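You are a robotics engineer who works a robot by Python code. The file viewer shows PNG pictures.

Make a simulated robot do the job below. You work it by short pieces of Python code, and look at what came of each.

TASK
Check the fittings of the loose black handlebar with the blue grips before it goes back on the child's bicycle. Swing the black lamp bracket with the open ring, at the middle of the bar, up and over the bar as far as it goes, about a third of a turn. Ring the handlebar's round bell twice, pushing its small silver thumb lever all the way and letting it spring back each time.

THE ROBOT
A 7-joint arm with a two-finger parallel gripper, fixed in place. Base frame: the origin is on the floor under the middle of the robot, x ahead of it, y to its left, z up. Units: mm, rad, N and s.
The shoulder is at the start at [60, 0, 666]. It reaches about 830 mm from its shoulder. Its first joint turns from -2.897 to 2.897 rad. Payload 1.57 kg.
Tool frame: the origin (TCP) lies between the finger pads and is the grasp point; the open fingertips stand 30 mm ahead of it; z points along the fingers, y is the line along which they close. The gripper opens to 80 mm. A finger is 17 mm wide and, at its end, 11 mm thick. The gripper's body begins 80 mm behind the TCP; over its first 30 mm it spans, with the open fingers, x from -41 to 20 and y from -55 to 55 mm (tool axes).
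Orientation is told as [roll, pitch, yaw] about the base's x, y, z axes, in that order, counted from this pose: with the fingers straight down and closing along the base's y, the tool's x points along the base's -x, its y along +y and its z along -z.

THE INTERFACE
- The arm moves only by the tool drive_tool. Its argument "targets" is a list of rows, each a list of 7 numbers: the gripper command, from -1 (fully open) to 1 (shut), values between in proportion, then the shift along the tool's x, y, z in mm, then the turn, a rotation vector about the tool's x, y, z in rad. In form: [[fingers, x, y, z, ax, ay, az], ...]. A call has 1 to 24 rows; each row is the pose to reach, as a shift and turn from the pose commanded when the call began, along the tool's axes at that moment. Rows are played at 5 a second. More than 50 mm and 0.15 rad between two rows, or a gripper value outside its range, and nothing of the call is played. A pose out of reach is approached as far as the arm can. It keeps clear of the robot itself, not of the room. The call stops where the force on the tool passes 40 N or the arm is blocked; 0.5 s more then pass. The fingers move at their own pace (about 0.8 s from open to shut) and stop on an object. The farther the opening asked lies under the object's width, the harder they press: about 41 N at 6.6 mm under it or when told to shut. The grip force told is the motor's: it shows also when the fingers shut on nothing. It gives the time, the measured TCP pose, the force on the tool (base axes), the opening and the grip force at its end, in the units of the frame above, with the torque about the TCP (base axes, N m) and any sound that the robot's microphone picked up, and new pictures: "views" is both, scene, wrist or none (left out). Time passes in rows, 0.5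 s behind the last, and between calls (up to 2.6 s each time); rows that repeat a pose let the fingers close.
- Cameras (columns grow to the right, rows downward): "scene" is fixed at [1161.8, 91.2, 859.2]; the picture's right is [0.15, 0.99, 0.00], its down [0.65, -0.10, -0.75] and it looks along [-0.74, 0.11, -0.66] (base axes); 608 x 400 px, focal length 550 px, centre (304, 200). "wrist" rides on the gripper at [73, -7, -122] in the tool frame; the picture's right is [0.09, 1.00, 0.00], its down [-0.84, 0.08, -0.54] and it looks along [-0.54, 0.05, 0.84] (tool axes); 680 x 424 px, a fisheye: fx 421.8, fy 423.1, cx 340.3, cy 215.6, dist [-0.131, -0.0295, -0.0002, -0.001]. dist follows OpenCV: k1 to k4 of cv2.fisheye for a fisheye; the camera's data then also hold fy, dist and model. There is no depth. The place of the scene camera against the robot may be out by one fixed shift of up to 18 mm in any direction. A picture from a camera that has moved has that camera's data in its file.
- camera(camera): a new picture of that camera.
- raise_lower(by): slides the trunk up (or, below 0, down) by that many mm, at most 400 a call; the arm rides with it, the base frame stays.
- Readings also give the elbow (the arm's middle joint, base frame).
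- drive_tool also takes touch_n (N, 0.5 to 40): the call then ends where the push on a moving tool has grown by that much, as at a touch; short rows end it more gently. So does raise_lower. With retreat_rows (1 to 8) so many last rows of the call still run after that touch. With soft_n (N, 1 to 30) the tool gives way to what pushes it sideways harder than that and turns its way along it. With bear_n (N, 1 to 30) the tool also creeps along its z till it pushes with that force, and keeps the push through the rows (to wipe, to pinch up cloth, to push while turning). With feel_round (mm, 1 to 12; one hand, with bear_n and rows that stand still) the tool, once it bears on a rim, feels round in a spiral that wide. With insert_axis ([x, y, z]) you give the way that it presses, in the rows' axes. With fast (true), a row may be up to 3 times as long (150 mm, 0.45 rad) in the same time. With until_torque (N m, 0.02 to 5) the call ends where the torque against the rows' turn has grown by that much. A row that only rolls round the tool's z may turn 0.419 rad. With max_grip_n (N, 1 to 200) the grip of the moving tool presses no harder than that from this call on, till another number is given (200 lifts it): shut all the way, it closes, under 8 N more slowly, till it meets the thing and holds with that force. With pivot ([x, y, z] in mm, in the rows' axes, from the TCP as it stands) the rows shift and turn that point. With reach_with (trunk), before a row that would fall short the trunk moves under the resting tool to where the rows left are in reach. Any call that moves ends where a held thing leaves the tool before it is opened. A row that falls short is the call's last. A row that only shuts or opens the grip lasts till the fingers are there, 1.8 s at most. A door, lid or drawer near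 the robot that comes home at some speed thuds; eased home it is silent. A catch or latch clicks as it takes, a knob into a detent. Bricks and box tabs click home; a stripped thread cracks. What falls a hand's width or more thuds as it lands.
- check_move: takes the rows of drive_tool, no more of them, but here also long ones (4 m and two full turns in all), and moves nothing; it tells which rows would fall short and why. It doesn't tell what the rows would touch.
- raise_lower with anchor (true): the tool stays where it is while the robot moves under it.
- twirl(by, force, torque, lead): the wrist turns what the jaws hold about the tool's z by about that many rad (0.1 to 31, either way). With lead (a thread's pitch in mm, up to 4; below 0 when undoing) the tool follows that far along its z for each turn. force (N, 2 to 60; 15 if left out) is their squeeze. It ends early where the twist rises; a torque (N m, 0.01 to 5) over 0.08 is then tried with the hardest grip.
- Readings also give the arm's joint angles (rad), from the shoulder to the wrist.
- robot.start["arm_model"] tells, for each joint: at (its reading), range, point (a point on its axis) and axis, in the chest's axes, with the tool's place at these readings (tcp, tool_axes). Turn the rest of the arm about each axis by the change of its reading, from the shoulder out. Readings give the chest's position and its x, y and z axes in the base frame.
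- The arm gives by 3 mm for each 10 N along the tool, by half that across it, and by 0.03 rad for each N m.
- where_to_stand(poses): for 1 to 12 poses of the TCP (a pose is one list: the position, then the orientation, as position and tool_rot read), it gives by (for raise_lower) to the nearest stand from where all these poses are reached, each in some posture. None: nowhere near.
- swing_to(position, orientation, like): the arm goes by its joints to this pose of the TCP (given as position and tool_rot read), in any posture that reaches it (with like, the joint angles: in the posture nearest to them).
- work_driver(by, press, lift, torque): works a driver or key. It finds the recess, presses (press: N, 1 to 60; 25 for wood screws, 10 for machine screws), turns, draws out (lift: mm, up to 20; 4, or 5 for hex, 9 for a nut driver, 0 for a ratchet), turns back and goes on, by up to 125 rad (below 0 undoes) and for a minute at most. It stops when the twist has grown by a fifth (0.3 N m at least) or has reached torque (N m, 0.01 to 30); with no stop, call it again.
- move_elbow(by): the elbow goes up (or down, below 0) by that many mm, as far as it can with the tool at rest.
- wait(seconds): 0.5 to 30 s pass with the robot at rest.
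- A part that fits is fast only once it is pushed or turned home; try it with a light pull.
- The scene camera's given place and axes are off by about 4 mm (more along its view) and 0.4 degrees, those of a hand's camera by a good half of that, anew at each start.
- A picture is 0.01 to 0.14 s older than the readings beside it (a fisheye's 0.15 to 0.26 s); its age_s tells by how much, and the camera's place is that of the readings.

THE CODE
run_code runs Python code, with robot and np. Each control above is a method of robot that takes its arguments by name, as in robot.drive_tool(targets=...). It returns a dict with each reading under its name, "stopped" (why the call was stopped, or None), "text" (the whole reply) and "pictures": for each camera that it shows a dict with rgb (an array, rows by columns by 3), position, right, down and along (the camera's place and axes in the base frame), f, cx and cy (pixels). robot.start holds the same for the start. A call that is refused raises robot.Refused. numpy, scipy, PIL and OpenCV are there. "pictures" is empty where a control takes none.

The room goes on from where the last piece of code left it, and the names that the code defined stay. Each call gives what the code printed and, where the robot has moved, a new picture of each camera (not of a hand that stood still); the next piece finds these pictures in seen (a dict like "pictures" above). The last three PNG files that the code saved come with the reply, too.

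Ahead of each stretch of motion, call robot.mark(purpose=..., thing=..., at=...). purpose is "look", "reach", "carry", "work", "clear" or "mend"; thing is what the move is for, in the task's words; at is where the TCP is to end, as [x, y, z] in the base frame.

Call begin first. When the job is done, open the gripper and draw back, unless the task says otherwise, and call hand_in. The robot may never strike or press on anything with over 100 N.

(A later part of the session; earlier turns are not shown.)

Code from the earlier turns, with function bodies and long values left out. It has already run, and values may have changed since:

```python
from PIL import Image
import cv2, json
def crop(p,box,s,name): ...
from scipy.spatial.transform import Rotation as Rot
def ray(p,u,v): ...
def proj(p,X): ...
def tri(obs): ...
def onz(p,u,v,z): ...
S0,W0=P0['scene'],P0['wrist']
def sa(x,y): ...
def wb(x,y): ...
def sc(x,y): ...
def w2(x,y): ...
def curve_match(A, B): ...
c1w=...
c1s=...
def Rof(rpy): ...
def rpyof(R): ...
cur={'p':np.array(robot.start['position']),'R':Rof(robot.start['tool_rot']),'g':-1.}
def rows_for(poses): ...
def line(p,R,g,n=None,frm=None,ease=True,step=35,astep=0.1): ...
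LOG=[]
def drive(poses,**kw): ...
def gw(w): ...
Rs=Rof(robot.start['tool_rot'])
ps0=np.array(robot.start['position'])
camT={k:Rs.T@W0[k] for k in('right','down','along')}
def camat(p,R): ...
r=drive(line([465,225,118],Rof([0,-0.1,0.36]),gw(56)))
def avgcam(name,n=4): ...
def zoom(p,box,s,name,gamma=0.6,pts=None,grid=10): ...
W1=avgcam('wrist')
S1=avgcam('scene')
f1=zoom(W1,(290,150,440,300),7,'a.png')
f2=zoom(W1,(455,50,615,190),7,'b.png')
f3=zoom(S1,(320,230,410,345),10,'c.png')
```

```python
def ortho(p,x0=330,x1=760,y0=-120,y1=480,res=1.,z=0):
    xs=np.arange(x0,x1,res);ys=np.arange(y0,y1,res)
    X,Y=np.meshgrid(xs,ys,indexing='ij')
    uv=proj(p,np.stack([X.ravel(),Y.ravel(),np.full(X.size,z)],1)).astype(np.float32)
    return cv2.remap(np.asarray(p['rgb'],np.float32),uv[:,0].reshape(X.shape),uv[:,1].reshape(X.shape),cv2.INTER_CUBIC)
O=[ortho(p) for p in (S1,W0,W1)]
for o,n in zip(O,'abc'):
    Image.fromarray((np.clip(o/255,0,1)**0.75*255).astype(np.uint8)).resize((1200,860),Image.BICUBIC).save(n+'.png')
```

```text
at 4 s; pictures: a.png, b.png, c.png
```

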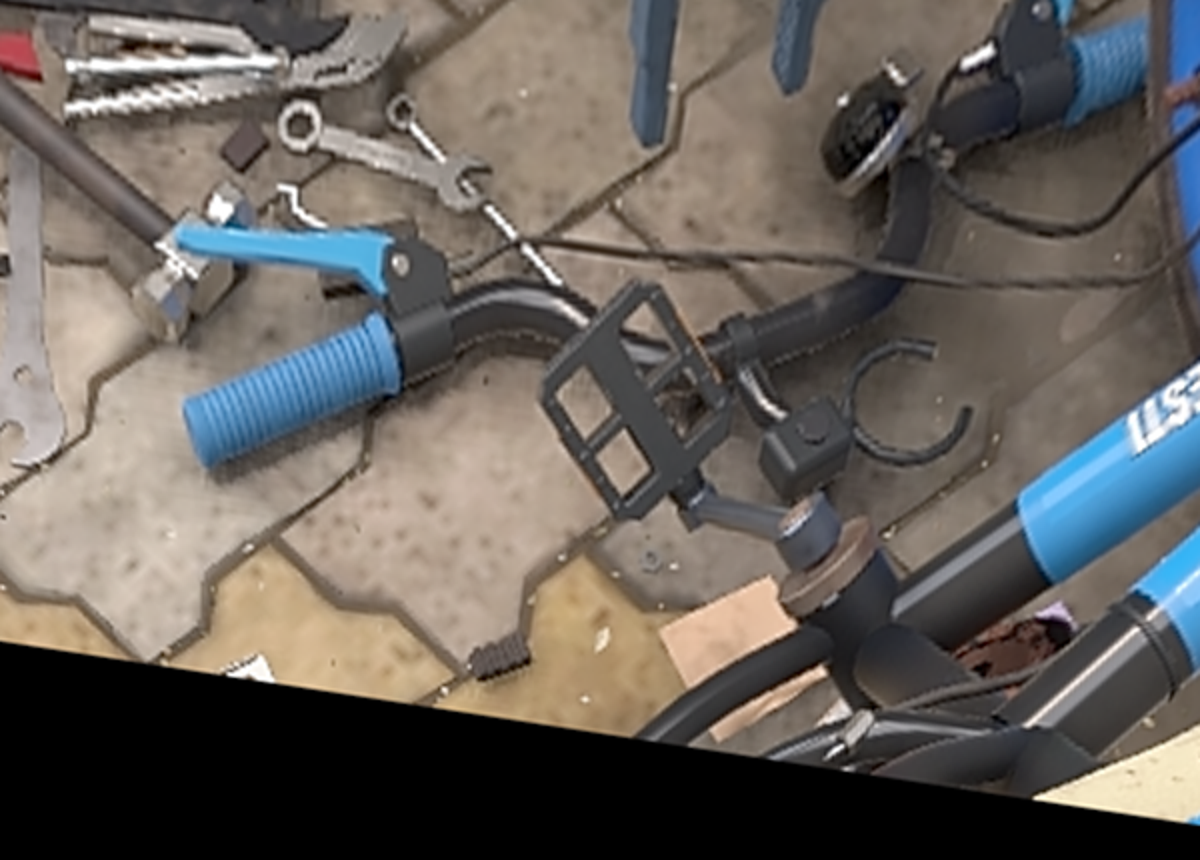

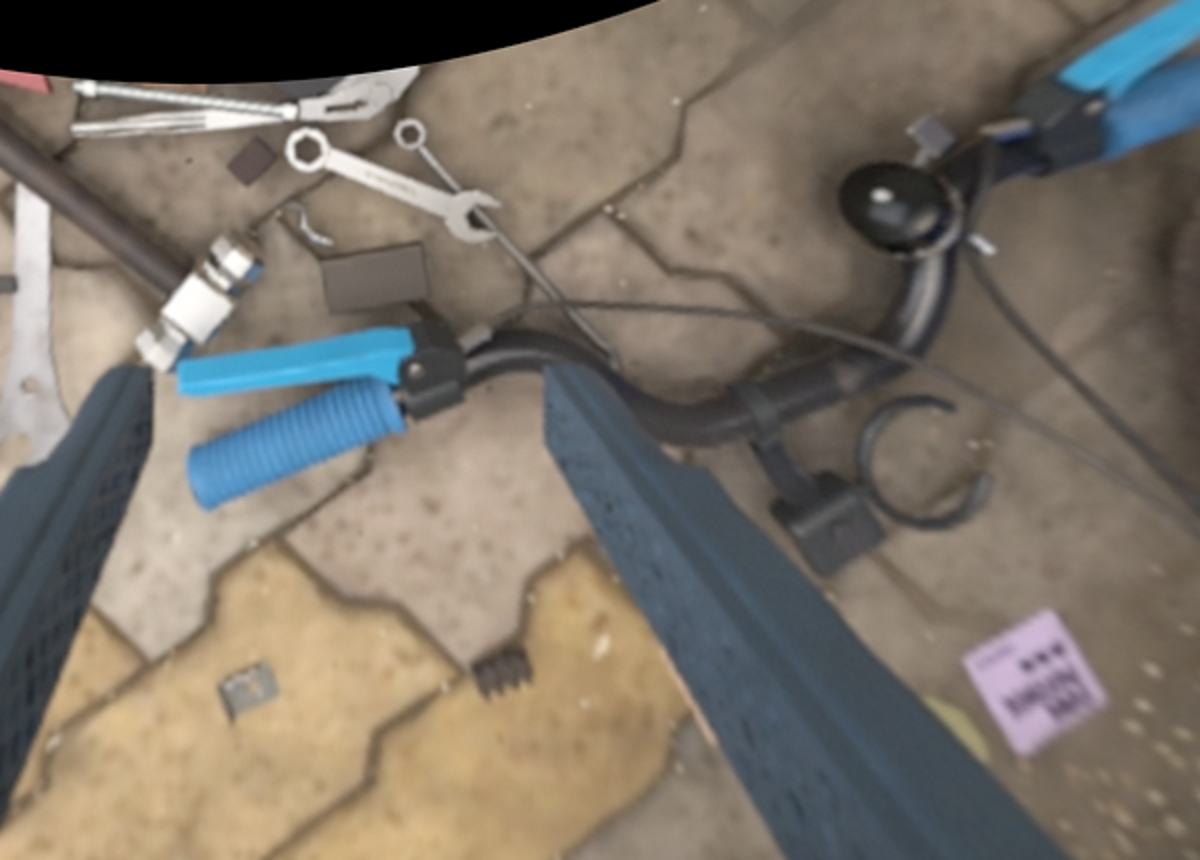

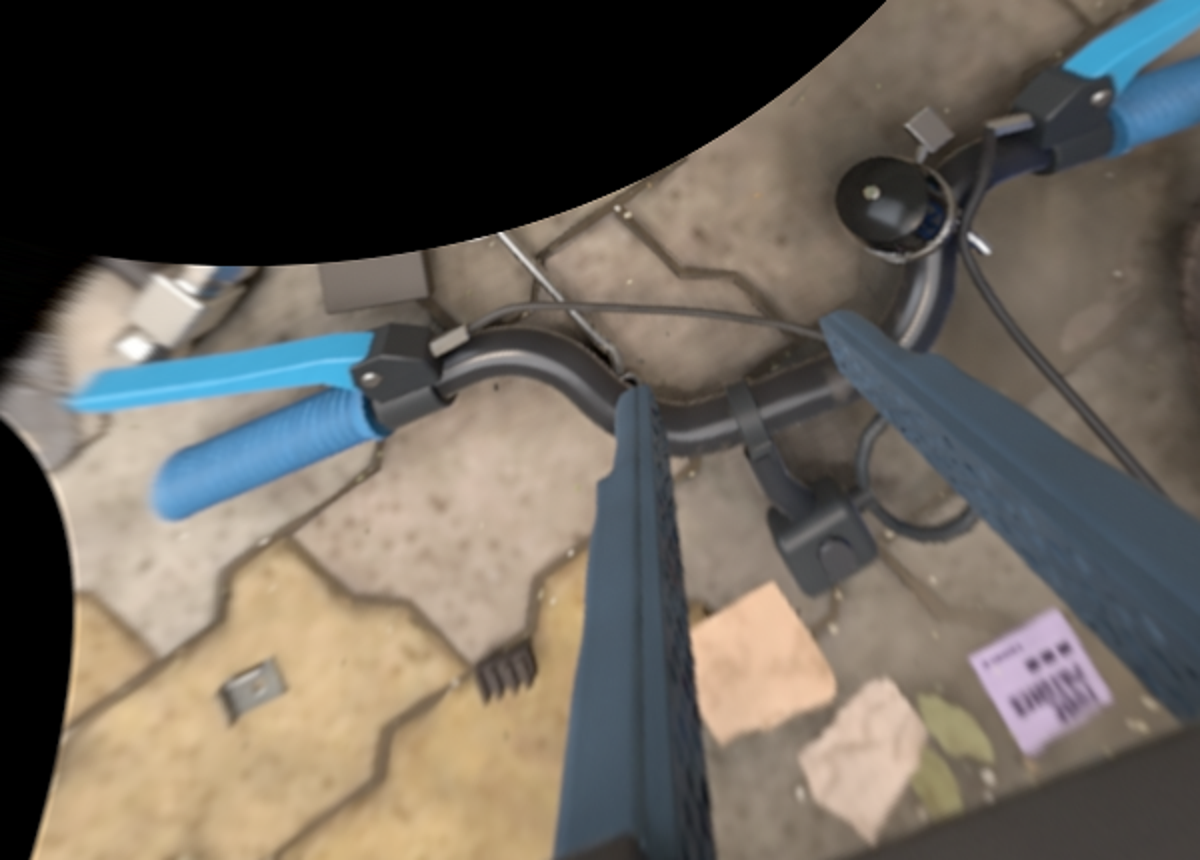

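```python
from scipy.optimize import least_squares
def hp(o):
    g=np.log(np.clip(o,1,255).mean(2)+5).astype(np.float32);return cv2.GaussianBlur(g,(0,0),1.0)-cv2.GaussianBlur(g,(0,0),6)
H=[hp(o) for o in O]
def match(i,j,x,y,h=14,s=9):
    r,c=int(y/2),int(x/2)
    T=H[i][r-h:r+h+1,c-h:c+h+1];I=H[j][r-h-s:r+h+s+1,c-h-s:c+h+s+1]
    m=cv2.matchTemplate(I,T,cv2.TM_CCOEFF_NORMED);a,b=np.unravel_index(m.argmax(),m.shape)
    if min(a,b)==0 or max(a,b)==2*s: return None
    da=.5*(m[a-1,b]-m[a+1,b])/(m[a-1,b]-2*m[a,b]+m[a+1,b]);db=.5*(m[a,b-1]-m[a,b+1])/(m[a,b-1]-2*m[a,b]+m[a,b+1])
    return np.array([330+r,-120+c,0.]),np.array([330+r+a+da-s,-120+c+b+db-s,0.]),m.max()
cams={'S':S1,'W0':W0,'W1':W1};names=['S','W0','W1']
tracks=[]
for (x,y),js in [((612,212),(0,2)),((280,545),(0,2)),((215,590),(0,2)),((395,605),(0,2)),((150,655),(0,2)),((535,580),(0,2)),((435,680),(2,)),((375,760),(2,)),((365,470),(0,2)),((1030,680),(2,)),((1130,730),(2,)),((690,270),(2,)),((600,650),(0,)),((530,105),(0,)),((940,610),(2,)),((750,190),(0,2)),((430,510),(0,2)),((900,50),(2,)),((85,260),(0,)),((1080,320),(0,2))]:
    t={}
    for j in js:
        m=match(1,j,x,y)
        if m and m[2]>0.55:
            t['W0']=proj(W0,m[0])[0];t[names[j]]=proj(cams[names[j]],m[1])[0];print((x,y),names[j],(m[1]-m[0]).round(1),round(float(m[2]),2))
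    if t: tracks.append((t,'floor'))
def op(p,x,y): return proj(p,[330+y/2-.25,-120+x/2-.25,0])[0]
tracks.append(({'S':op(S1,887,535),'W1':op(W1,887,538)},'floor'))
tracks.append(({'S':op(S1,770,574),'W1':op(W1,775,581)},'floor'))
tracks.append(({'S':op(S1,400,264),'W0':op(W0,416,372),'W1':op(W1,371,380)},'pivL'))
tracks.append(({'S':np.array(f3(657,53)[1:]),'W0':op(W0,1096,107),'W1':op(W1,1101,97)},'pivR'))
tracks.append(({'S':np.array(f3(261,254)[1:]),'W0':np.array(wb(606,261)[1:]),'W1':np.array(f2(296,335)[1:])},'belltop'))
tracks.append(({'S':np.array(f3(362,880)[1:]),'W1':np.array(f1(380,885)[1:])},'button'))
def corr(p,x,scene):
    q=dict(p);t,w=(x[0:3],x[3:6]) if scene else (x[6:9],x[9:12])
    M=np.stack([p['right'],p['down'],p['along']],1)
    q['position']=p['position']+(t if scene else M@t)
    M=M@Rot.from_rotvec(w).as_matrix();q['right'],q['down'],q['along']=M.T;return q
r1=LOG[-1];R1=Rof(r1['tool_rot']);p1=np.array(r1['position'])
known=[('S',p1+R1@np.array([0,27.6+4,30]),np.array(f3(128,250)[1:])),('S',ps0+Rs@np.array([0,44,30]),np.array(sa(273,64)[1:])),('S',ps0+Rs@np.array([0,-44,30]),np.array(sa(62,85)[1:]))]
def bundle():
    X0=[tri([(cams[k],*v) for k,v in t.items()])[0] for t,_ in tracks]
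    def res(x):
        C={k:corr(p,x,k[0]=='S') for k,p in cams.items()}
        r=[x[0:3]/10,x[3:6]/0.007,x[6:9]/2.3,x[9:12]/0.004,[x[12]/1.5]]
        for i,(t,kind) in enumerate(tracks):
            X=x[13+3*i:16+3*i]
            for k,v in t.items(): r.append((proj(C[k],X)[0]-v)/0.6)
            if kind=='floor': r.append([(X[2]-x[12])/0.7])
        for k,X,v in known: r.append((proj(C[k],X)[0]-v)/1.5)
        return np.concatenate(r)
    s=least_squares(res,np.concatenate([np.zeros(13),*X0]),loss='soft_l1',x_scale='jac')
    print(s.x[:13].round(4),'rms',np.sqrt((s.fun**2).mean()))
    for i,(t,k) in enumerate(tracks):
        if k!='floor':print(k,s.x[13+3*i:16+3*i].round(1))
    print(s.fun[-6:].round(1))
    return s.x[:13]
CX=bundle()
```

```text
(612, 212) S [-4.1 -0.9  0. ] 0.88
(280, 545) S [-0.8 -2.   0. ] 0.92
(280, 545) W1 [-1.1  4.4  0. ] 0.98
(215, 590) S [ 0.5 -2.1  0. ] 0.96
(215, 590) W1 [-1.3  5.1  0. ] 0.98
(395, 605) S [ 1.  -0.3  0. ] 0.95
(395, 605) W1 [-1.8  4.   0. ] 0.98
(150, 655) W1 [-1.4  4.8  0. ] 0.95
(535, 580) S [ 0.6 -0.1  0. ] 0.93
(535, 580) W1 [-1.2  4.1  0. ] 0.97
(435, 680) W1 [-1.7  4.2  0. ] 0.96
(375, 760) W1 [-2.5  4.7  0. ] 0.98
(365, 470) S [-2. -2.  0.] 0.88
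(365, 470) W1 [-1.6  5.1  0. ] 0.95
(1030, 680) W1 [-0.3  2.8  0. ] 0.96
(1130, 730) W1 [-0.6  2.8  0. ] 0.57
(690, 270) W1 [-0.4  4.2  0. ] 0.97
(600, 650) S [-2.7  0.3  0. ] 0.94
(530, 105) S [-5.7 -2.4  0. ] 0.92
(940, 610) W1 [-0.8  3.1  0. ] 0.96
(750, 190) S [-5.4 -1.   0. ] 0.93
(750, 190) W1 [-0.   3.4  0. ] 0.97
(430, 510) S [-2.3 -1.1  0. ] 0.98
(430, 510) W1 [-0.9  3.8  0. ] 1.0
(85, 260) S [-2.7 -6.3  0. ] 0.8
(1080, 320) W1 [-0.1  4.   0. ] 0.94
[-3.6594e+00 -2.3547e+00 -2.3694e+00 -1.0000e-03  6.8000e-03  3.0000e-03
  6.8790e-01 -1.0632e+00 -5.5178e+00  2.4000e-03  3.0000e-03 -2.0000e-03
 -6.3790e-01] rms 0.40752235320393904
pivL [494.6  84.1  39.9]
pivR [374.4 390.3  40.7]
belltop [415.2 296.   36.9]
button [570.2 281.5  37.8]
[-1.1  0.2 -0.4  0.   1.1  0.1]
at 4 s; pictures: none, as the robot has not moved
```

```python
cS,cW0,cW1=corr(S1,CX,True),corr(W0,CX,False),corr(W1,CX,False)
def C(o):
    p=o[0];return (corr(p,CX,p.get('model')!='fisheye'),*o[1:])
print('tips pred',proj(cW0,[ps0+Rs@np.array(q) for q in[(0,-40,30),(0,40,30)]]),proj(W0,[ps0+Rs@np.array(q) for q in[(0,-40,30),(0,40,30)]]))
barW1=[C(f1(*q)) for q in[(0,244),(200,262),(400,281),(600,295),(800,309)]]
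barS=[C(f3(*q)) for q in[(50,768),(120,733),(200,697),(300,652),(380,615)]]
for r in curve_match(barW1,barS):print('bar',r)
print('clamp',tri([C(f1(287,272)),C(f3(122,728)),C(wb(290,642))]))
stW=[C(f1(*q)) for q in[(268,470),(272,560),(305,640),(335,690)]]
stS=[C(f3(*q)) for q in[(140,770),(168,800),(205,845),(250,872),(290,885)]]
for r in curve_match(stW,stS):print('stem',r)
print('ring joint',tri([C(f1(632,755)),C(f3(452,855)),C(wb(428,805))]))
print('tip1',tri([C(f3(625,690)),C(wb(597,690))]),'tip2',tri([C(f3(742,792)),C(wb(595,815))]))
for n,a,b in [('in-',(170,775),(243,908)),('in+',(530,760),(375,815)),('out+',(550,925),(470,895)),('out-',(185,955),(338,982))]:
    print(n,tri([C(f1(*a)),C(f3(*b))]))
c1W1=[(cW1,*op(W1,*q)) for q in[(480,322),(520,307),(600,307),(700,314),(780,324),(815,333)]]
for r in curve_match(c1W1,[C(o) for o in c1s]):print('c1',r)
for r in curve_match([C(o) for o in c1s[4:]],[C(o) for o in c1w]):print('c1',r)
```

```text
tips pred [[243.93798634 160.80510163]
 [431.6018834  176.33112992]] [[243.80556719 155.67155078]
 [437.12935734 171.40775969]]
bar (array([526.8, 227.1,  24.2]), [4.3, 4.3])
bar (array([521.6, 239.6,  22.2]), [0.0, 0.0])
bar (array([515.5, 256.2,  22.5]), [0.0, 0.0])
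bar (array([509.1, 272.9,  22. ]), [0.1, 0.1])
bar (array([502.6, 289.9,  21.5]), [0.1, 0.1])
clamp (array([518.2, 247.2,  23.4]), [0.6, 0.5, 1.0])
stem (array([541.1, 255.4,  20.6]), [0.0, 0.0])
stem (array([549.8, 259.9,  22. ]), [0.0, 0.0])
stem (array([556.6, 266.7,  23.1]), [0.0, 0.0])
stem (array([559.8, 270.8,  24.6]), [0.7, 0.7])
ring joint (array([555.6, 302.6,  21.8]), [1.2, 0.6, 1.2])
tip1 (array([520.6, 345.5,  18.3]), [0.4, 0.4]) tip2 (array([551.6, 358.6,  22.6]), [0.6, 0.6])
in- (array([569.8, 258.8,  33.3]), [0.1, 0.1])
in+ (array([552.7, 288. ,  32.9]), [0.8, 0.8])
out+ (array([572.7, 301.2,  32.5]), [0.9, 0.9])
out- (array([590.4, 270.6,  35.8]), [0.9, 0.9])
c1 (array([477.1, 125. ,  24. ]), [0.1, 0.1])
c1 (array([470.1, 143.2,  24.2]), [0.1, 0.1])
c1 (array([471.1, 179.8,  21.6]), [0.1, 0.1])
c1 (array([474.3, 226. ,  21.2]), [0.3, 0.3])
c1 (array([478.2, 262.4,  22.6]), [0.1, 0.1])
c1 (array([481.2, 277.2,  24.9]), [0.1, 0.1])
c1 (array([485.2, 288.9,  28.7]), [0.1, 0.1])
c1 (array([503.2, 333.1,  41.5]), [0.1, 0.1])
c1 (array([527.3, 372.4,  67.6]), [0.1, 0.1])
c1 (array([560.7, 402.7, 112.3]), [0.0, 0.0])
c1 (array([589.6, 404.1, 167.4]), [0.0, 0.0])
c1 (array([613. , 395.5, 229.7]), [0.2, 0.2])
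at 4 s; pictures: none, as the robot has not moved
```

```python
tipobs=[('W0',ps0,Rs,80.1,(240,158.5),(439.5,174.5)),('W1',p1,R1,55.2,(269.3,160.5),(409,172))]
def corr2(p,x,k):
    q=corr(p,x['g'],k[0]=='S')
    if k in x:
        q['position']=q['position']+x[k][:3]
        Rr=Rot.from_rotvec(x[k][3:]).as_matrix()
        for a in('right','down','along'):q[a]=Rr@q[a]
    return q
def bundle(fl=2.5,verbose=True):
    X0=[tri([(cams[k],*v) for k,v in t.items()])[0] for t,_ in tracks]
    wk=[k for k in cams if k[0]=='W'];n0=13+6*len(wk)
    def un(x):
        d={'g':x[:13]}
        for i,k in enumerate(wk):d[k]=x[13+6*i:19+6*i]
        return d
    def res(x):
        d=un(x);Cc={k:corr2(p,d,k) for k,p in cams.items()}
        r=[x[0:3]/10,x[3:6]/0.007,x[6:9]/np.array([1.5,1.5,2.5]),x[9:12]/0.004,[x[12]/fl]]
        for k in wk:r+=[d[k][:3]/0.8,d[k][3:]/0.0025]
        for i,(t,kind) in enumerate(tracks):
            X=x[n0+3*i:n0+3+3*i]
            for k,v in t.items(): r.append((proj(Cc[k],X)[0]-v)/0.5)
            if kind=='floor': r.append([(X[2]-x[12])/0.7])
        for k,X,v in known: r.append((proj(Cc[k],X)[0]-v)/1.2)
        for k,p,R,w,a,b in tipobs:
            c=corr(cams[k],x,False)
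            r.append((proj(c,[p+R@[0,-w/2-1,30],p+R@[0,w/2+1,30]])-np.array([a,b])).ravel()/2)
        return np.concatenate(r)
    s=least_squares(res,np.concatenate([np.zeros(n0),*X0]),loss='soft_l1',x_scale='jac')
    d=un(s.x)
    np.set_printoptions(suppress=True)
    for k in d:print(k,d[k].round(4))
    print('rms',np.sqrt((s.fun**2).mean()),s.fun[-14:].round(1))
    d['pts']={}
    for i,(t,k) in enumerate(tracks):
        if k!='floor':d['pts'][k]=s.x[n0+3*i:n0+3+3*i];print(k,d['pts'][k].round(1))
    return d
BA=bundle()
cS,cW0,cW1=[corr2(cams[k],BA,k) for k in names]
def C(o):
    p=o[0]
    for k,q in cams.items():
        if np.allclose(q['position'],p['position']): return (corr2(p,BA,k),*o[1:])
    return (corr2(p,BA,'Wx'),*o[1:])
barW1=[C(f1(*q)) for q in[(200,262),(400,281),(600,295),(800,309)]]
barS=[C(f3(*q)) for q in[(50,768),(120,733),(200,697),(300,652),(380,615)]]
for r in curve_match(barW1,barS):print('bar',r)
print('clamp',tri([C(f1(287,272)),C(f3(122,728)),C(wb(290,642))]))
print('ring joint',tri([C(f1(632,755)),C(f3(452,855)),C(wb(428,805))]))
```

```text
g [-5.002  -2.3699 -3.6347 -0.0023  0.0059  0.0045 -0.815  -0.6157 -3.8947
  0.0008  0.0002 -0.0018 -0.0144]
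W0 [-0.0024  0.7906  0.1951  0.0011  0.0002  0.    ]
W1 [-0.252  -0.4723  0.0461 -0.0007 -0.0001  0.001 ]
rms 0.46854970907321797 [-0.8 -0.4 -0.  -0.5  1.8 -0.4  2.6 -0.1 -0.1  0.  -0.8  0.1 -1.5 -0. ]
pivL [496.1  82.8  40.3]
pivR [376.8 387.6  40.6]
belltop [417.3 293.7  37.1]
button [571.6 279.3  38. ]
bar (array([523.2, 237.7,  22.6]), [0.0, 0.0])
bar (array([517.1, 254. ,  22.7]), [0.1, 0.1])
bar (array([510.8, 270.6,  22.2]), [0.1, 0.1])
bar (array([504.3, 287.5,  21.7]), [0.1, 0.1])
clamp (array([519.8, 245.2,  23.8]), [0.6, 0.5, 1.0])
ring joint (array([557.1, 300.3,  22.1]), [1.1, 0.6, 1.1])
at 4 s; pictures: none, as the robot has not moved
```

```python
H0=np.array([520.0,245.6,22.7]);ea=np.array([-0.355,0.935,-0.01]);ea/=np.linalg.norm(ea)
er=np.cross(ea,[0,0,1.]);er/=np.linalg.norm(er);ez=np.cross(er,ea)
Bm=np.stack([er,ea,ez],1)
def tob(X): return (np.array(X)-H0)@Bm
ringobs=[C(f1(*q)) for q in[(870,533),(800,560),(740,592),(680,650),(640,720),(630,800),(665,878),(740,935),(830,957),(910,953),(970,935)]]+[C(f3(*q)) for q in[(615,689),(560,686),(500,700),(455,740),(435,800),(450,855),(500,900),(560,920),(620,922),(690,897),(732,850),(743,800)]]+[C(wb(*q)) for q in[(590,686),(540,667),(490,688),(445,745),(427,810),(445,865),(495,884),(550,862),(590,820)]]
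ringrays=[ray(*o) for o in ringobs]
def ringres(x):
    n=np.array([x[4],x[5],1.]);n/=np.linalg.norm(n)
    return [np.linalg.norm(o+d*((x[:3]-o)@n)/(d@n)-x[:3])-x[3] for o,d in ringrays]
s=least_squares(ringres,[543,325,22,28,0,0]);RG=s.x;print('ring',RG.round(3),tob(RG[:3]).round(1),np.abs(s.fun).max())
def circ(c,n,r,k=60):
    n=np.array(n,float)/np.linalg.norm(n);u=np.cross(n,[1,0,0.01]);u/=np.linalg.norm(u);v=np.cross(n,u)
    t=np.linspace(0,2*np.pi,k);return np.array(c)+r*(np.outer(np.cos(t),u)+np.outer(np.sin(t),v))
def boxl(c,M,h,col):
    L=[]
    for ax in range(3):
        o=[i for i in range(3) if i!=ax]
        for s1 in(-1,1):
            for s2 in(-1,1):
                a=np.zeros(3);a[o[0]]=s1*h[o[0]];a[o[1]]=s2*h[o[1]];b=a.copy();a[ax]=-h[ax];b[ax]=h[ax]
                L.append((np.array([c+M@a,c+M@b]),col))
    return L
nR=np.array([RG[4],RG[5],1.]);nR/=np.linalg.norm(nR)
BC=np.array([571.6,279.3,38.])-13*nR
ub=RG[:3]-BC;ub-=nR*(ub@nR);ub/=np.linalg.norm(ub);print('block',BC,tob(BC),'axis',ub,np.arctan2(-ub[0],ub[1]),np.linalg.norm(RG[:3]-BC))
Mb=np.stack([np.cross(ub,nR),ub,nR],1)
model=boxl(BC,Mb,(14,18,12),'red')+[(circ(RG[:3],nR,RG[3]),'lime'),(circ(H0-6*ea,ea,13),'cyan'),(circ(H0+6*ea,ea,13),'cyan'),(np.array([H0-40*ea,H0+60*ea]),'cyan')]
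zoom(cW1,(290,150,440,310),6,'a.png',pts=model);zoom(cS,(320,280,410,345),10,'b.png',pts=model);zoom(cW0,(500,165,605,260),8,'c.png',pts=model)
pin=BC+ub*5
for lean in(0.55,0.62,0.7,0.77):
  for ahead in (15,19,23):
    R=Rof([0,-lean,0.53]);p=pin-R[:,2]*ahead
    print(lean,ahead,p.round(1),robot.check_move(targets=rows_for([(0,p,R)]))['text'][:130])
```

```text
ring [547.935 328.357  19.704  28.872  -0.062  -0.013] [55.5 67.5 -2.3] 0.8242392001241008
block [572.40773862 279.47045077  25.02623783] [61.01761891 13.03858033  2.45672362] axis [-0.45202462  0.89185422 -0.0164255 ] 0.4691021547736248 54.928716148926505
0.55 15 [563.4 280.   37.7] would fall short: row 1 (row 1: the arm is stretched; short by 4.0 mm and 0.017 rad; no clear posture reaches the last pose from h
0.55 19 [561.6 278.9  41.1] every row is in reach
0.55 23 [559.8 277.9  44.6] every row is in reach
0.62 15 [562.6 279.5  37.2] every row is in reach
0.62 19 [560.6 278.3  40.4] every row is in reach
0.62 23 [558.6 277.2  43.7] every row is in reach
0.7 15 [561.8 279.   36.4] every row is in reach
0.7 19 [559.6 277.7  39.5] every row is in reach
0.7 23 [557.4 276.4  42.5] every row is in reach
0.77 15 [561.1 278.7  35.7] every row is in reach
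0.77 19 [558.7 277.2  38.6] every row is in reach
0.77 23 [556.3 275.8  41.5] every row is in reach
at 4 s; pictures: scene, wrist, a.png, b.png, c.png
```

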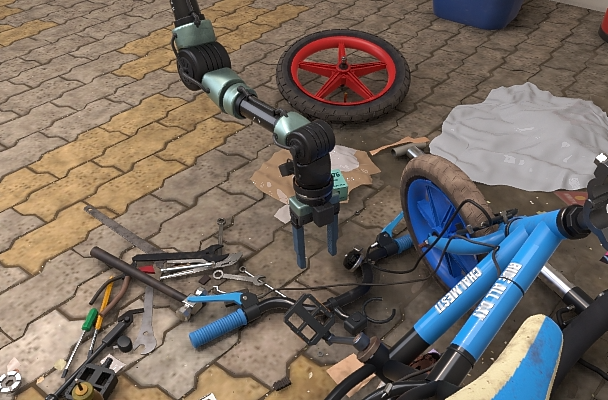

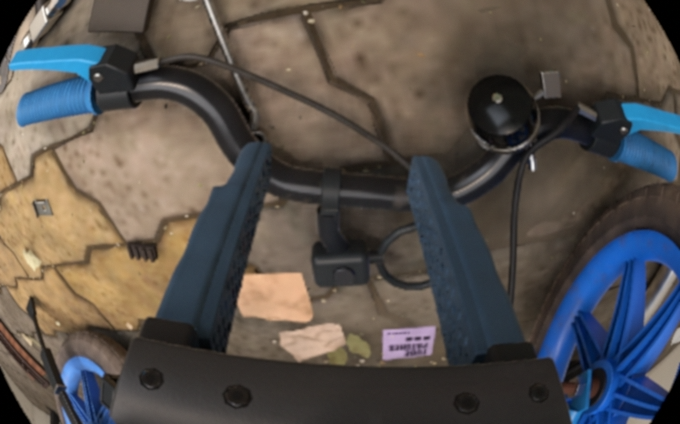

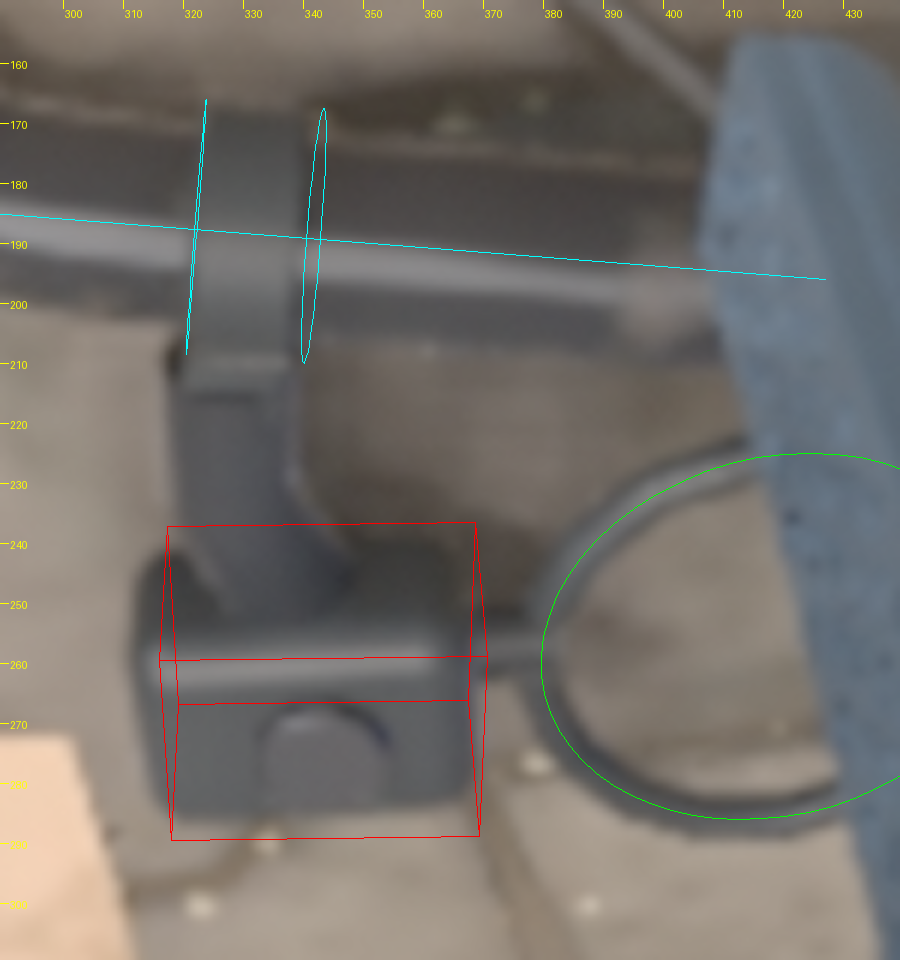

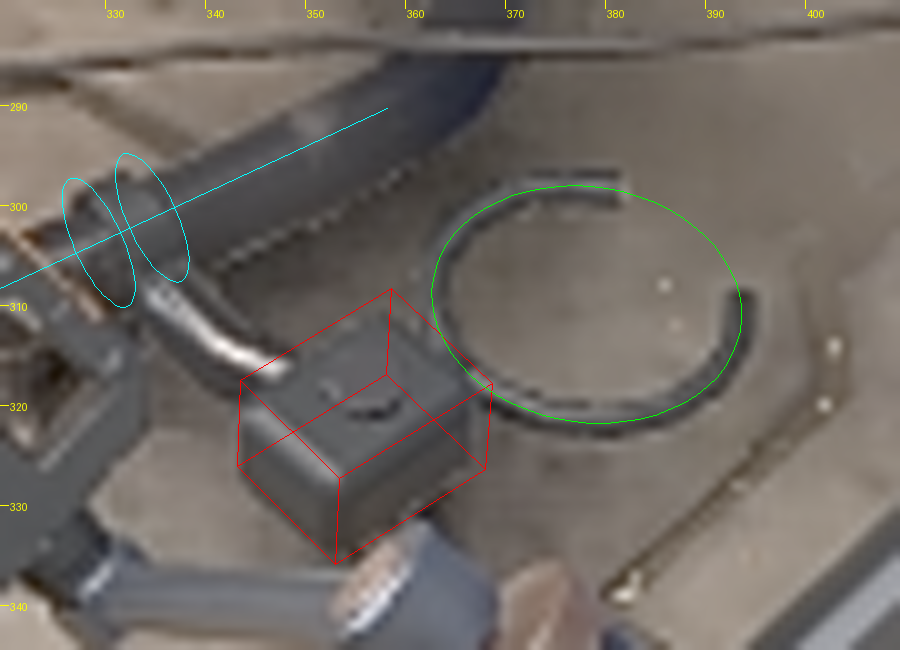

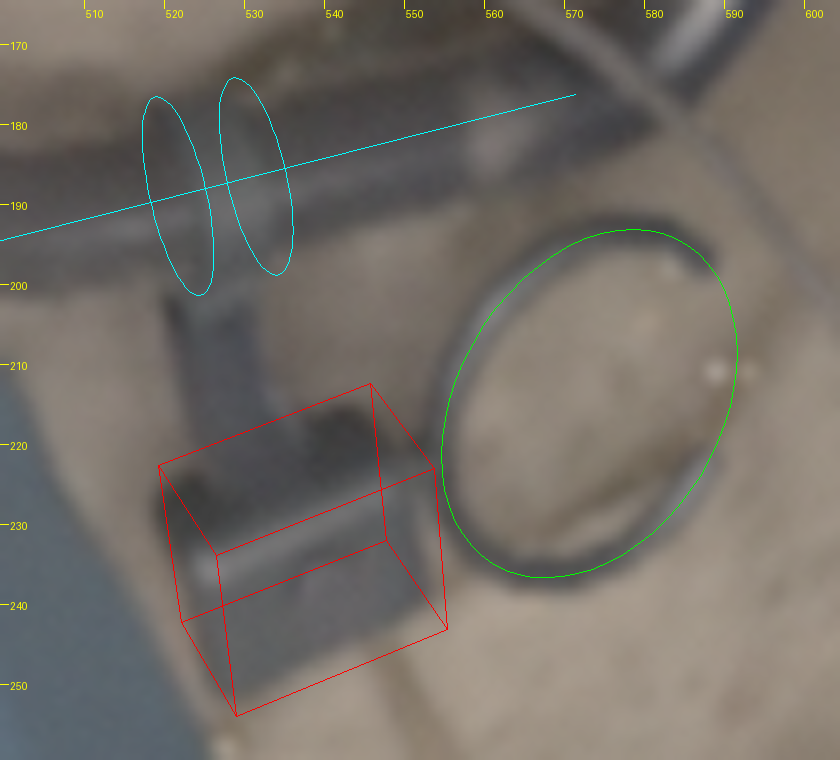

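```python
Rg=Rof([0,-0.62,0.49]);pin=np.array([570.6,282.9,21.0]);AH=16
pg=pin-AH*Rg[:,2];pre=pg-40*Rg[:,2]
ps=line(pre,Rg,gw(61))
print(robot.check_move(targets=rows_for(ps+[(gw(61),pg,Rg)]))['text'])
robot.mark(purpose='reach',thing='black lamp bracket',at=pg.round(1).tolist())
r2=drive(ps)
W2=avgcam('wrist');S2=avgcam('scene')
def fingers(p,R,w,col='yellow',L=45):
    out=[]
    for s in(-1,1): out+=boxl(np.array(p)+R@[0,s*(w/2+5.5),30-L/2],R,(8.5,5.5,L/2),col)
    return out
BC=np.array([573.3,277.9,24.5]);ub=np.array([-np.sin(.51),np.cos(.51),-0.015]);Mb=np.stack([np.cross(ub,nR),ub,nR],1)
model=boxl(BC,Mb,(14,19,12),'red')+[(circ(RG[:3],nR,RG[3]),'lime'),(circ(H0-6*ea,ea,13),'cyan'),(circ(H0+6*ea,ea,13),'cyan'),(np.array([H0-40*ea,H0+60*ea]),'cyan')]
g1=zoom(C((W2,0,0))[0],(230,30,480,230),5,'a.png',pts=model+fingers(pg,Rg,61,L=25))
g2=zoom(C((S2,0,0))[0],(310,250,410,345),10,'b.png',pts=model+fingers(r2['position'],Rof(r2['tool_rot']),r2['gripper_width']))
```

```text
every row is in reach
time: 5.3
position: [540.5, 267.2, 66.7]
tool_rot: [-0.002, -0.621, 0.49]
force: [-0.4, -0.1, -0.8]
moment: [0.01, 0.04, -0.04]
gripper_width: 61.1
gripper_force: 0.0
joint angles: [-0.335, 0.386, -0.302, 0.925, 0.03, -0.679, 0.141]
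elbow: [186.8, 53.7, 359.0]
joints allow a turn about the tool's z of: [3.142, -4.887]
trunk travel left (down, up): [-1.0, 989.0]
chest position: [0.3, 1.0, 626.0]
chest axes: [[1.0, 0.0, 0.0], [0.0, 1.0, 0.0], [0.0, 0.0, 1.0]]
cmd [541.9 267.6  66.6] [ 0.   -0.62  0.49]
at 5 s; pictures: scene, wrist, a.png, b.png
```

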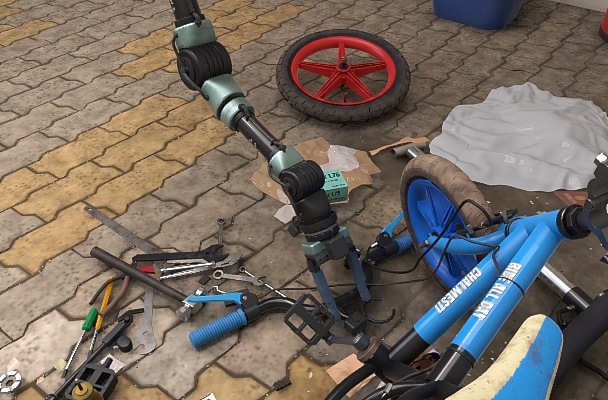

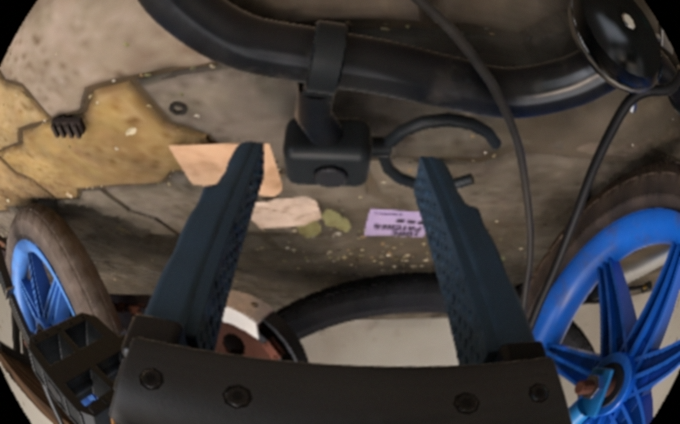

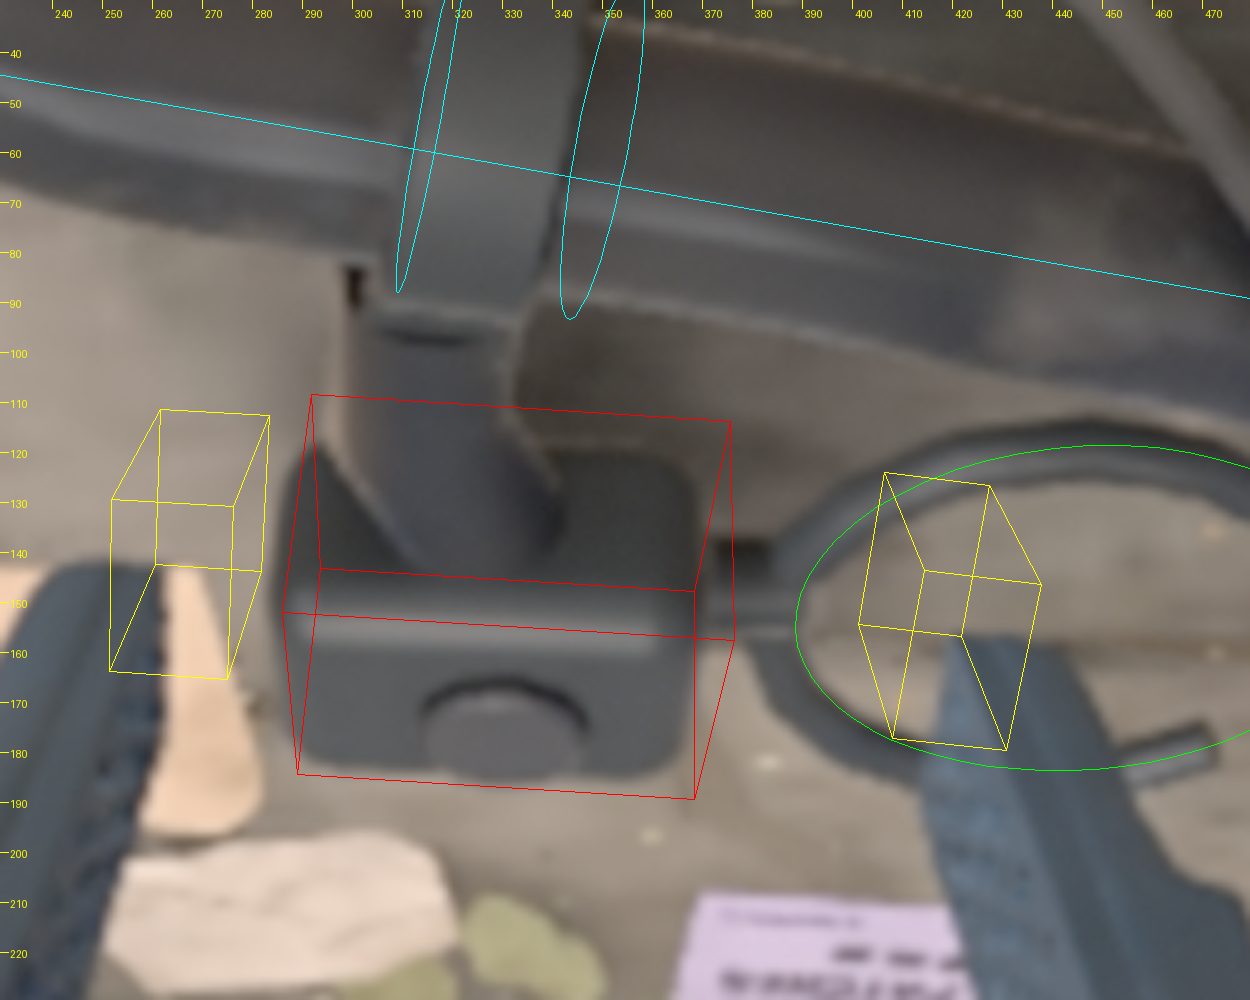

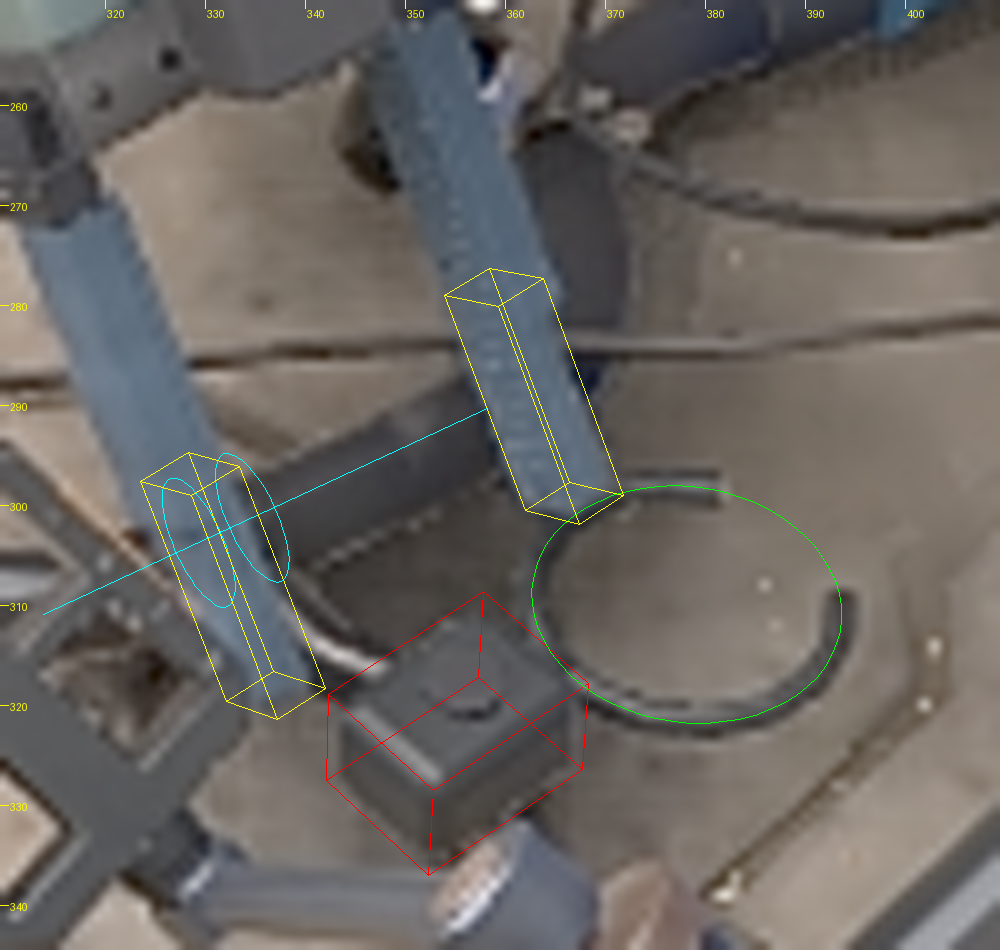

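```python
g3=zoom(W2,(250,0,520,130),5,'a.png',gamma=0.5)
g4=zoom(W2,(550,0,680,130),8,'b.png',gamma=0.55)
o2=ortho(W2);Image.fromarray((np.clip(o2/255,0,1)**0.65*255).astype(np.uint8)).resize((1200,860),Image.BICUBIC).save('c.png')
```

```text
at 5 s; pictures: a.png, b.png, c.png
```

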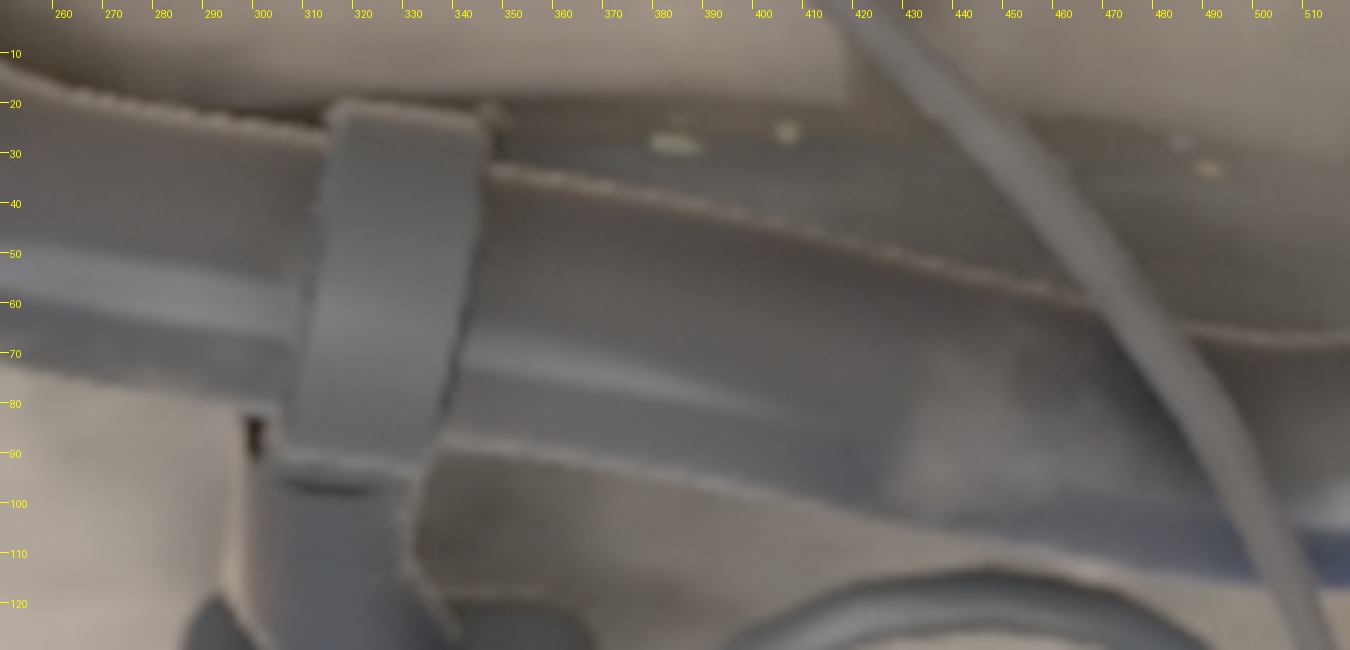

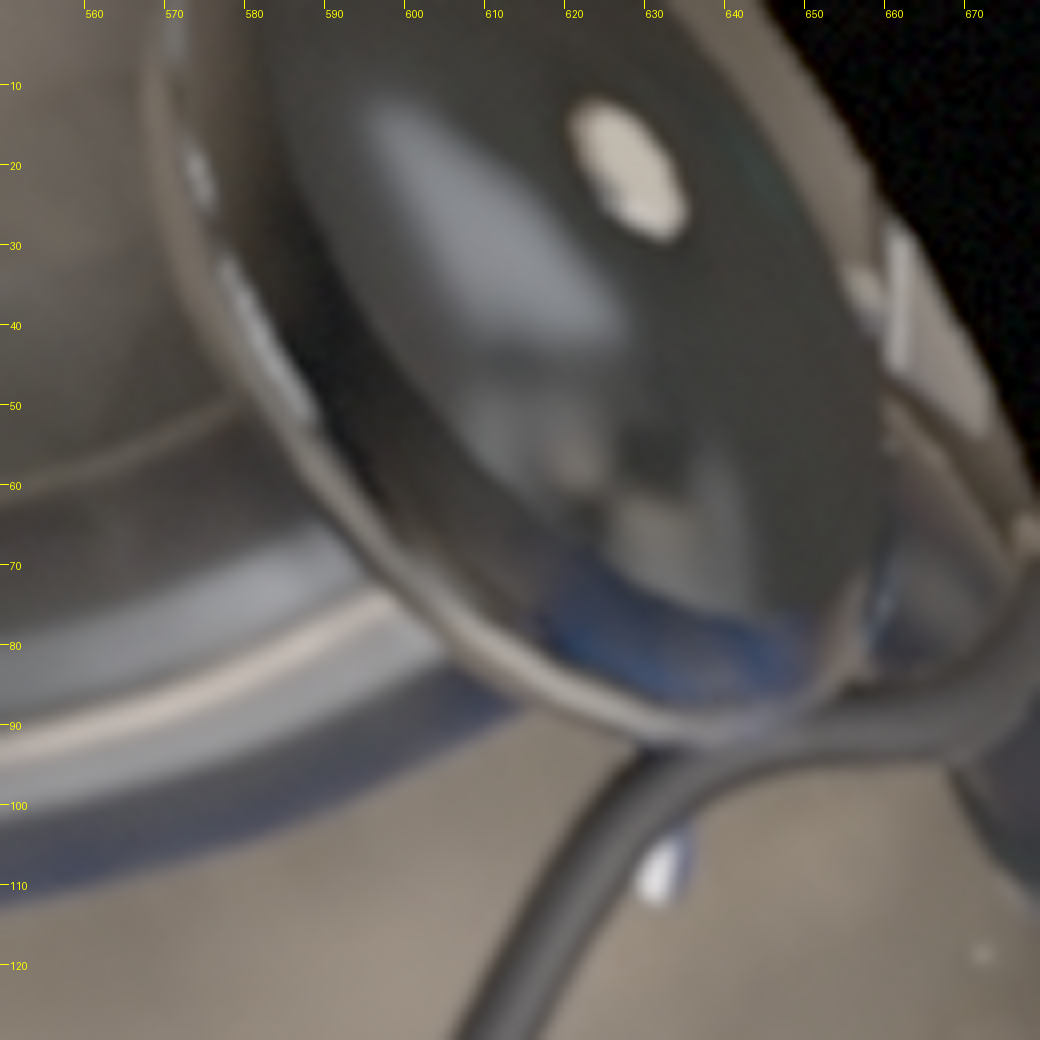

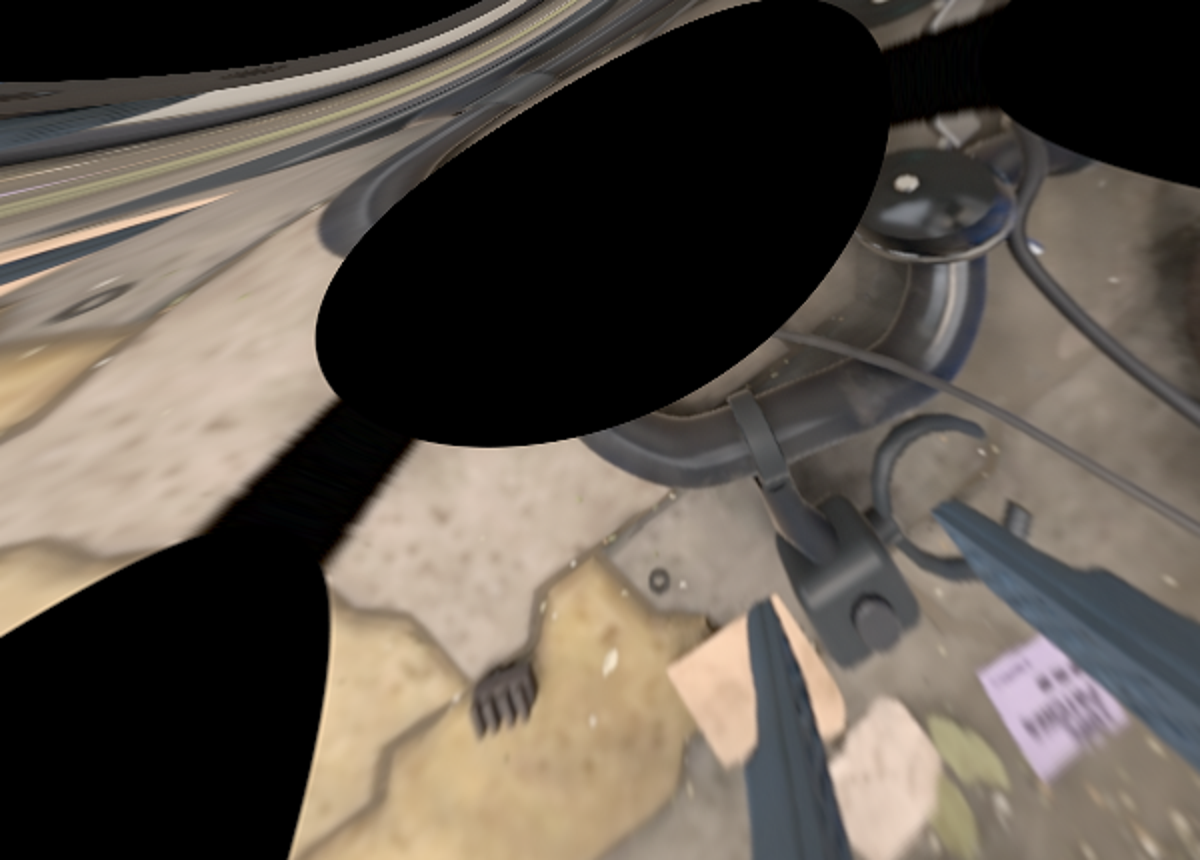

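```python
cams['W2']=W2
def tr(name): return [t for t,k in tracks if k==name][0]
tr('belltop')['W2']=np.array(g4(629,171)[1:]);tr('button')['W2']=np.array(g1(503,737)[1:])
tracks+= [({'S':op(S1,602,639),'W0':op(W0,601,645),'W2':op(W2,610,661)},'floor'),
 ({'S':op(S1,585,699),'W0':op(W0,585,703),'W2':op(W2,593,721)},'floor'),
 ({'W0':op(W0,961,661),'W1':op(W1,967,659),'W2':op(W2,977,676)},'floor'),
 ({'W1':np.array(f1(626,889)[1:]),'W2':np.array(g1(768,762)[1:]),'S':op(S1,887,535)},'floor'),
 ({'W1':np.array(f1(625,119)[1:]),'W2':np.array(g3(787,132)[1:])},'floor'),
 ({'W1':np.array(f2(1044,823)[1:]),'W2':np.array(g4(982,954)[1:])},'floor'),
 ({'W1':np.array(f1(272,462)[1:]),'W2':np.array(g3(333,488)[1:])},'neck'),
 ({'W1':np.array(f2(547,848)[1:]),'W2':np.array(g4(654,893)[1:])},'screw')]
R2=Rof(r2['tool_rot']);p2=np.array(r2['position'])
tipobs.append(('W2',p2,R2,61.1,(262.3,160),(415.8,172.8)))
known+=[('S',p2+R2@[0,34,30],np.array(g2(572,505)[1:])),('S',p2+R2@[0,-34,30],np.array(g2(285,683)[1:]))]
BA=bundle()
cS,cW0,cW1,cW2=[corr2(cams[k],BA,k) for k in ('S','W0','W1','W2')]
barobs=[C(f1(*q)) for q in[(100,253),(200,262),(400,281),(600,295),(800,309)]]+[C(f3(*q)) for q in[(50,768),(120,733),(200,697),(300,652)]]+[C(g3(*q)) for q in[(130,244),(250,265),(500,303),(650,334),(850,377),(1000,415)]]+[C(wb(*q)) for q in[(220,657),(290,642),(380,622),(460,602)]]
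br=[ray(*o) for o in barobs]
def barres(x):
    P=H0+x[0]*er+x[1]*ez;a=ea+x[2]*er+x[3]*ez
    return [(o-P)@np.cross(d,a)/np.linalg.norm(np.cross(d,a)) for o,d in br]
s=least_squares(barres,np.zeros(4));print('bar',s.x.round(3),s.fun.round(1));bx=s.x
print('clamp',tri([C(f1(287,272)),C(f3(122,728)),C(wb(290,642)),C(g3(390,284))]))
ringobs=[C(f1(*q)) for q in[(870,533),(800,560),(740,592),(680,650),(640,720),(630,800),(665,878),(740,935),(830,957),(910,953),(970,935)]]+[C(f3(*q)) for q in[(615,689),(560,686),(500,700),(455,740),(435,800),(450,855),(500,900),(560,920),(620,922),(690,897),(732,850),(743,800)]]+[C(g1(*q)) for q in[(1200,460),(1100,447),(1000,455),(900,488),(830,535),(785,610),(800,690),(860,745),(900,765),(1150,768),(1200,750)]]
ringrays=[ray(*o) for o in ringobs]
s=least_squares(ringres,RG);RG=s.x;print('ring',RG.round(3),np.abs(s.fun).max())
print('link',tri([C(f1(580,752)),C(g1(735,592))]))
```

```text
g [-3.5585 -3.0864 -1.7609 -0.003   0.0069  0.0049  0.2462  0.2097 -3.9508
  0.0038 -0.001  -0.0006 -0.8199]
W0 [ 0.123   0.4125  0.1936  0.0003 -0.0006  0.0009]
W1 [ 0.1236 -1.0087 -0.599  -0.0003 -0.0011  0.0018]
W2 [-0.9402  0.0804  1.0077 -0.      0.0158 -0.0035]
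rms 3.0918433842503017 [-0.3  0.2  1.7 -0.3 -1.1 -0.4 -1.8 -0.2 -2.6 -0.4  2.   0.6  1.2  0.7]
pivL [496.4  83.   39.7]
pivR [377.1 388.7  39.8]
belltop [417.9 295.   35.4]
button [572.3 279.7  36.7]
neck [538.2 252.   25.4]
screw [444.1 347.6  32.3]
bar [ 0.728 -1.502  0.009  0.008] [ 0.3  0.4  0.5  0.1 -0.4  0.  -0.4 -0.3 -0.1 -0.9 -0.4 -0.5 -0.4 -0.5
 -0.5  0.3  0.6  0.9  0.8]
clamp (array([520. , 245.7,  22.4]), [0.9, 0.2, 1.1, 0.9])
ring [548.554 328.735  18.695  29.174  -0.085  -0.015] 1.4098219145744615
link (array([562.1, 296.7,  20.4]), [0.6, 0.6])
at 5 s; pictures: none, as the robot has not moved
```

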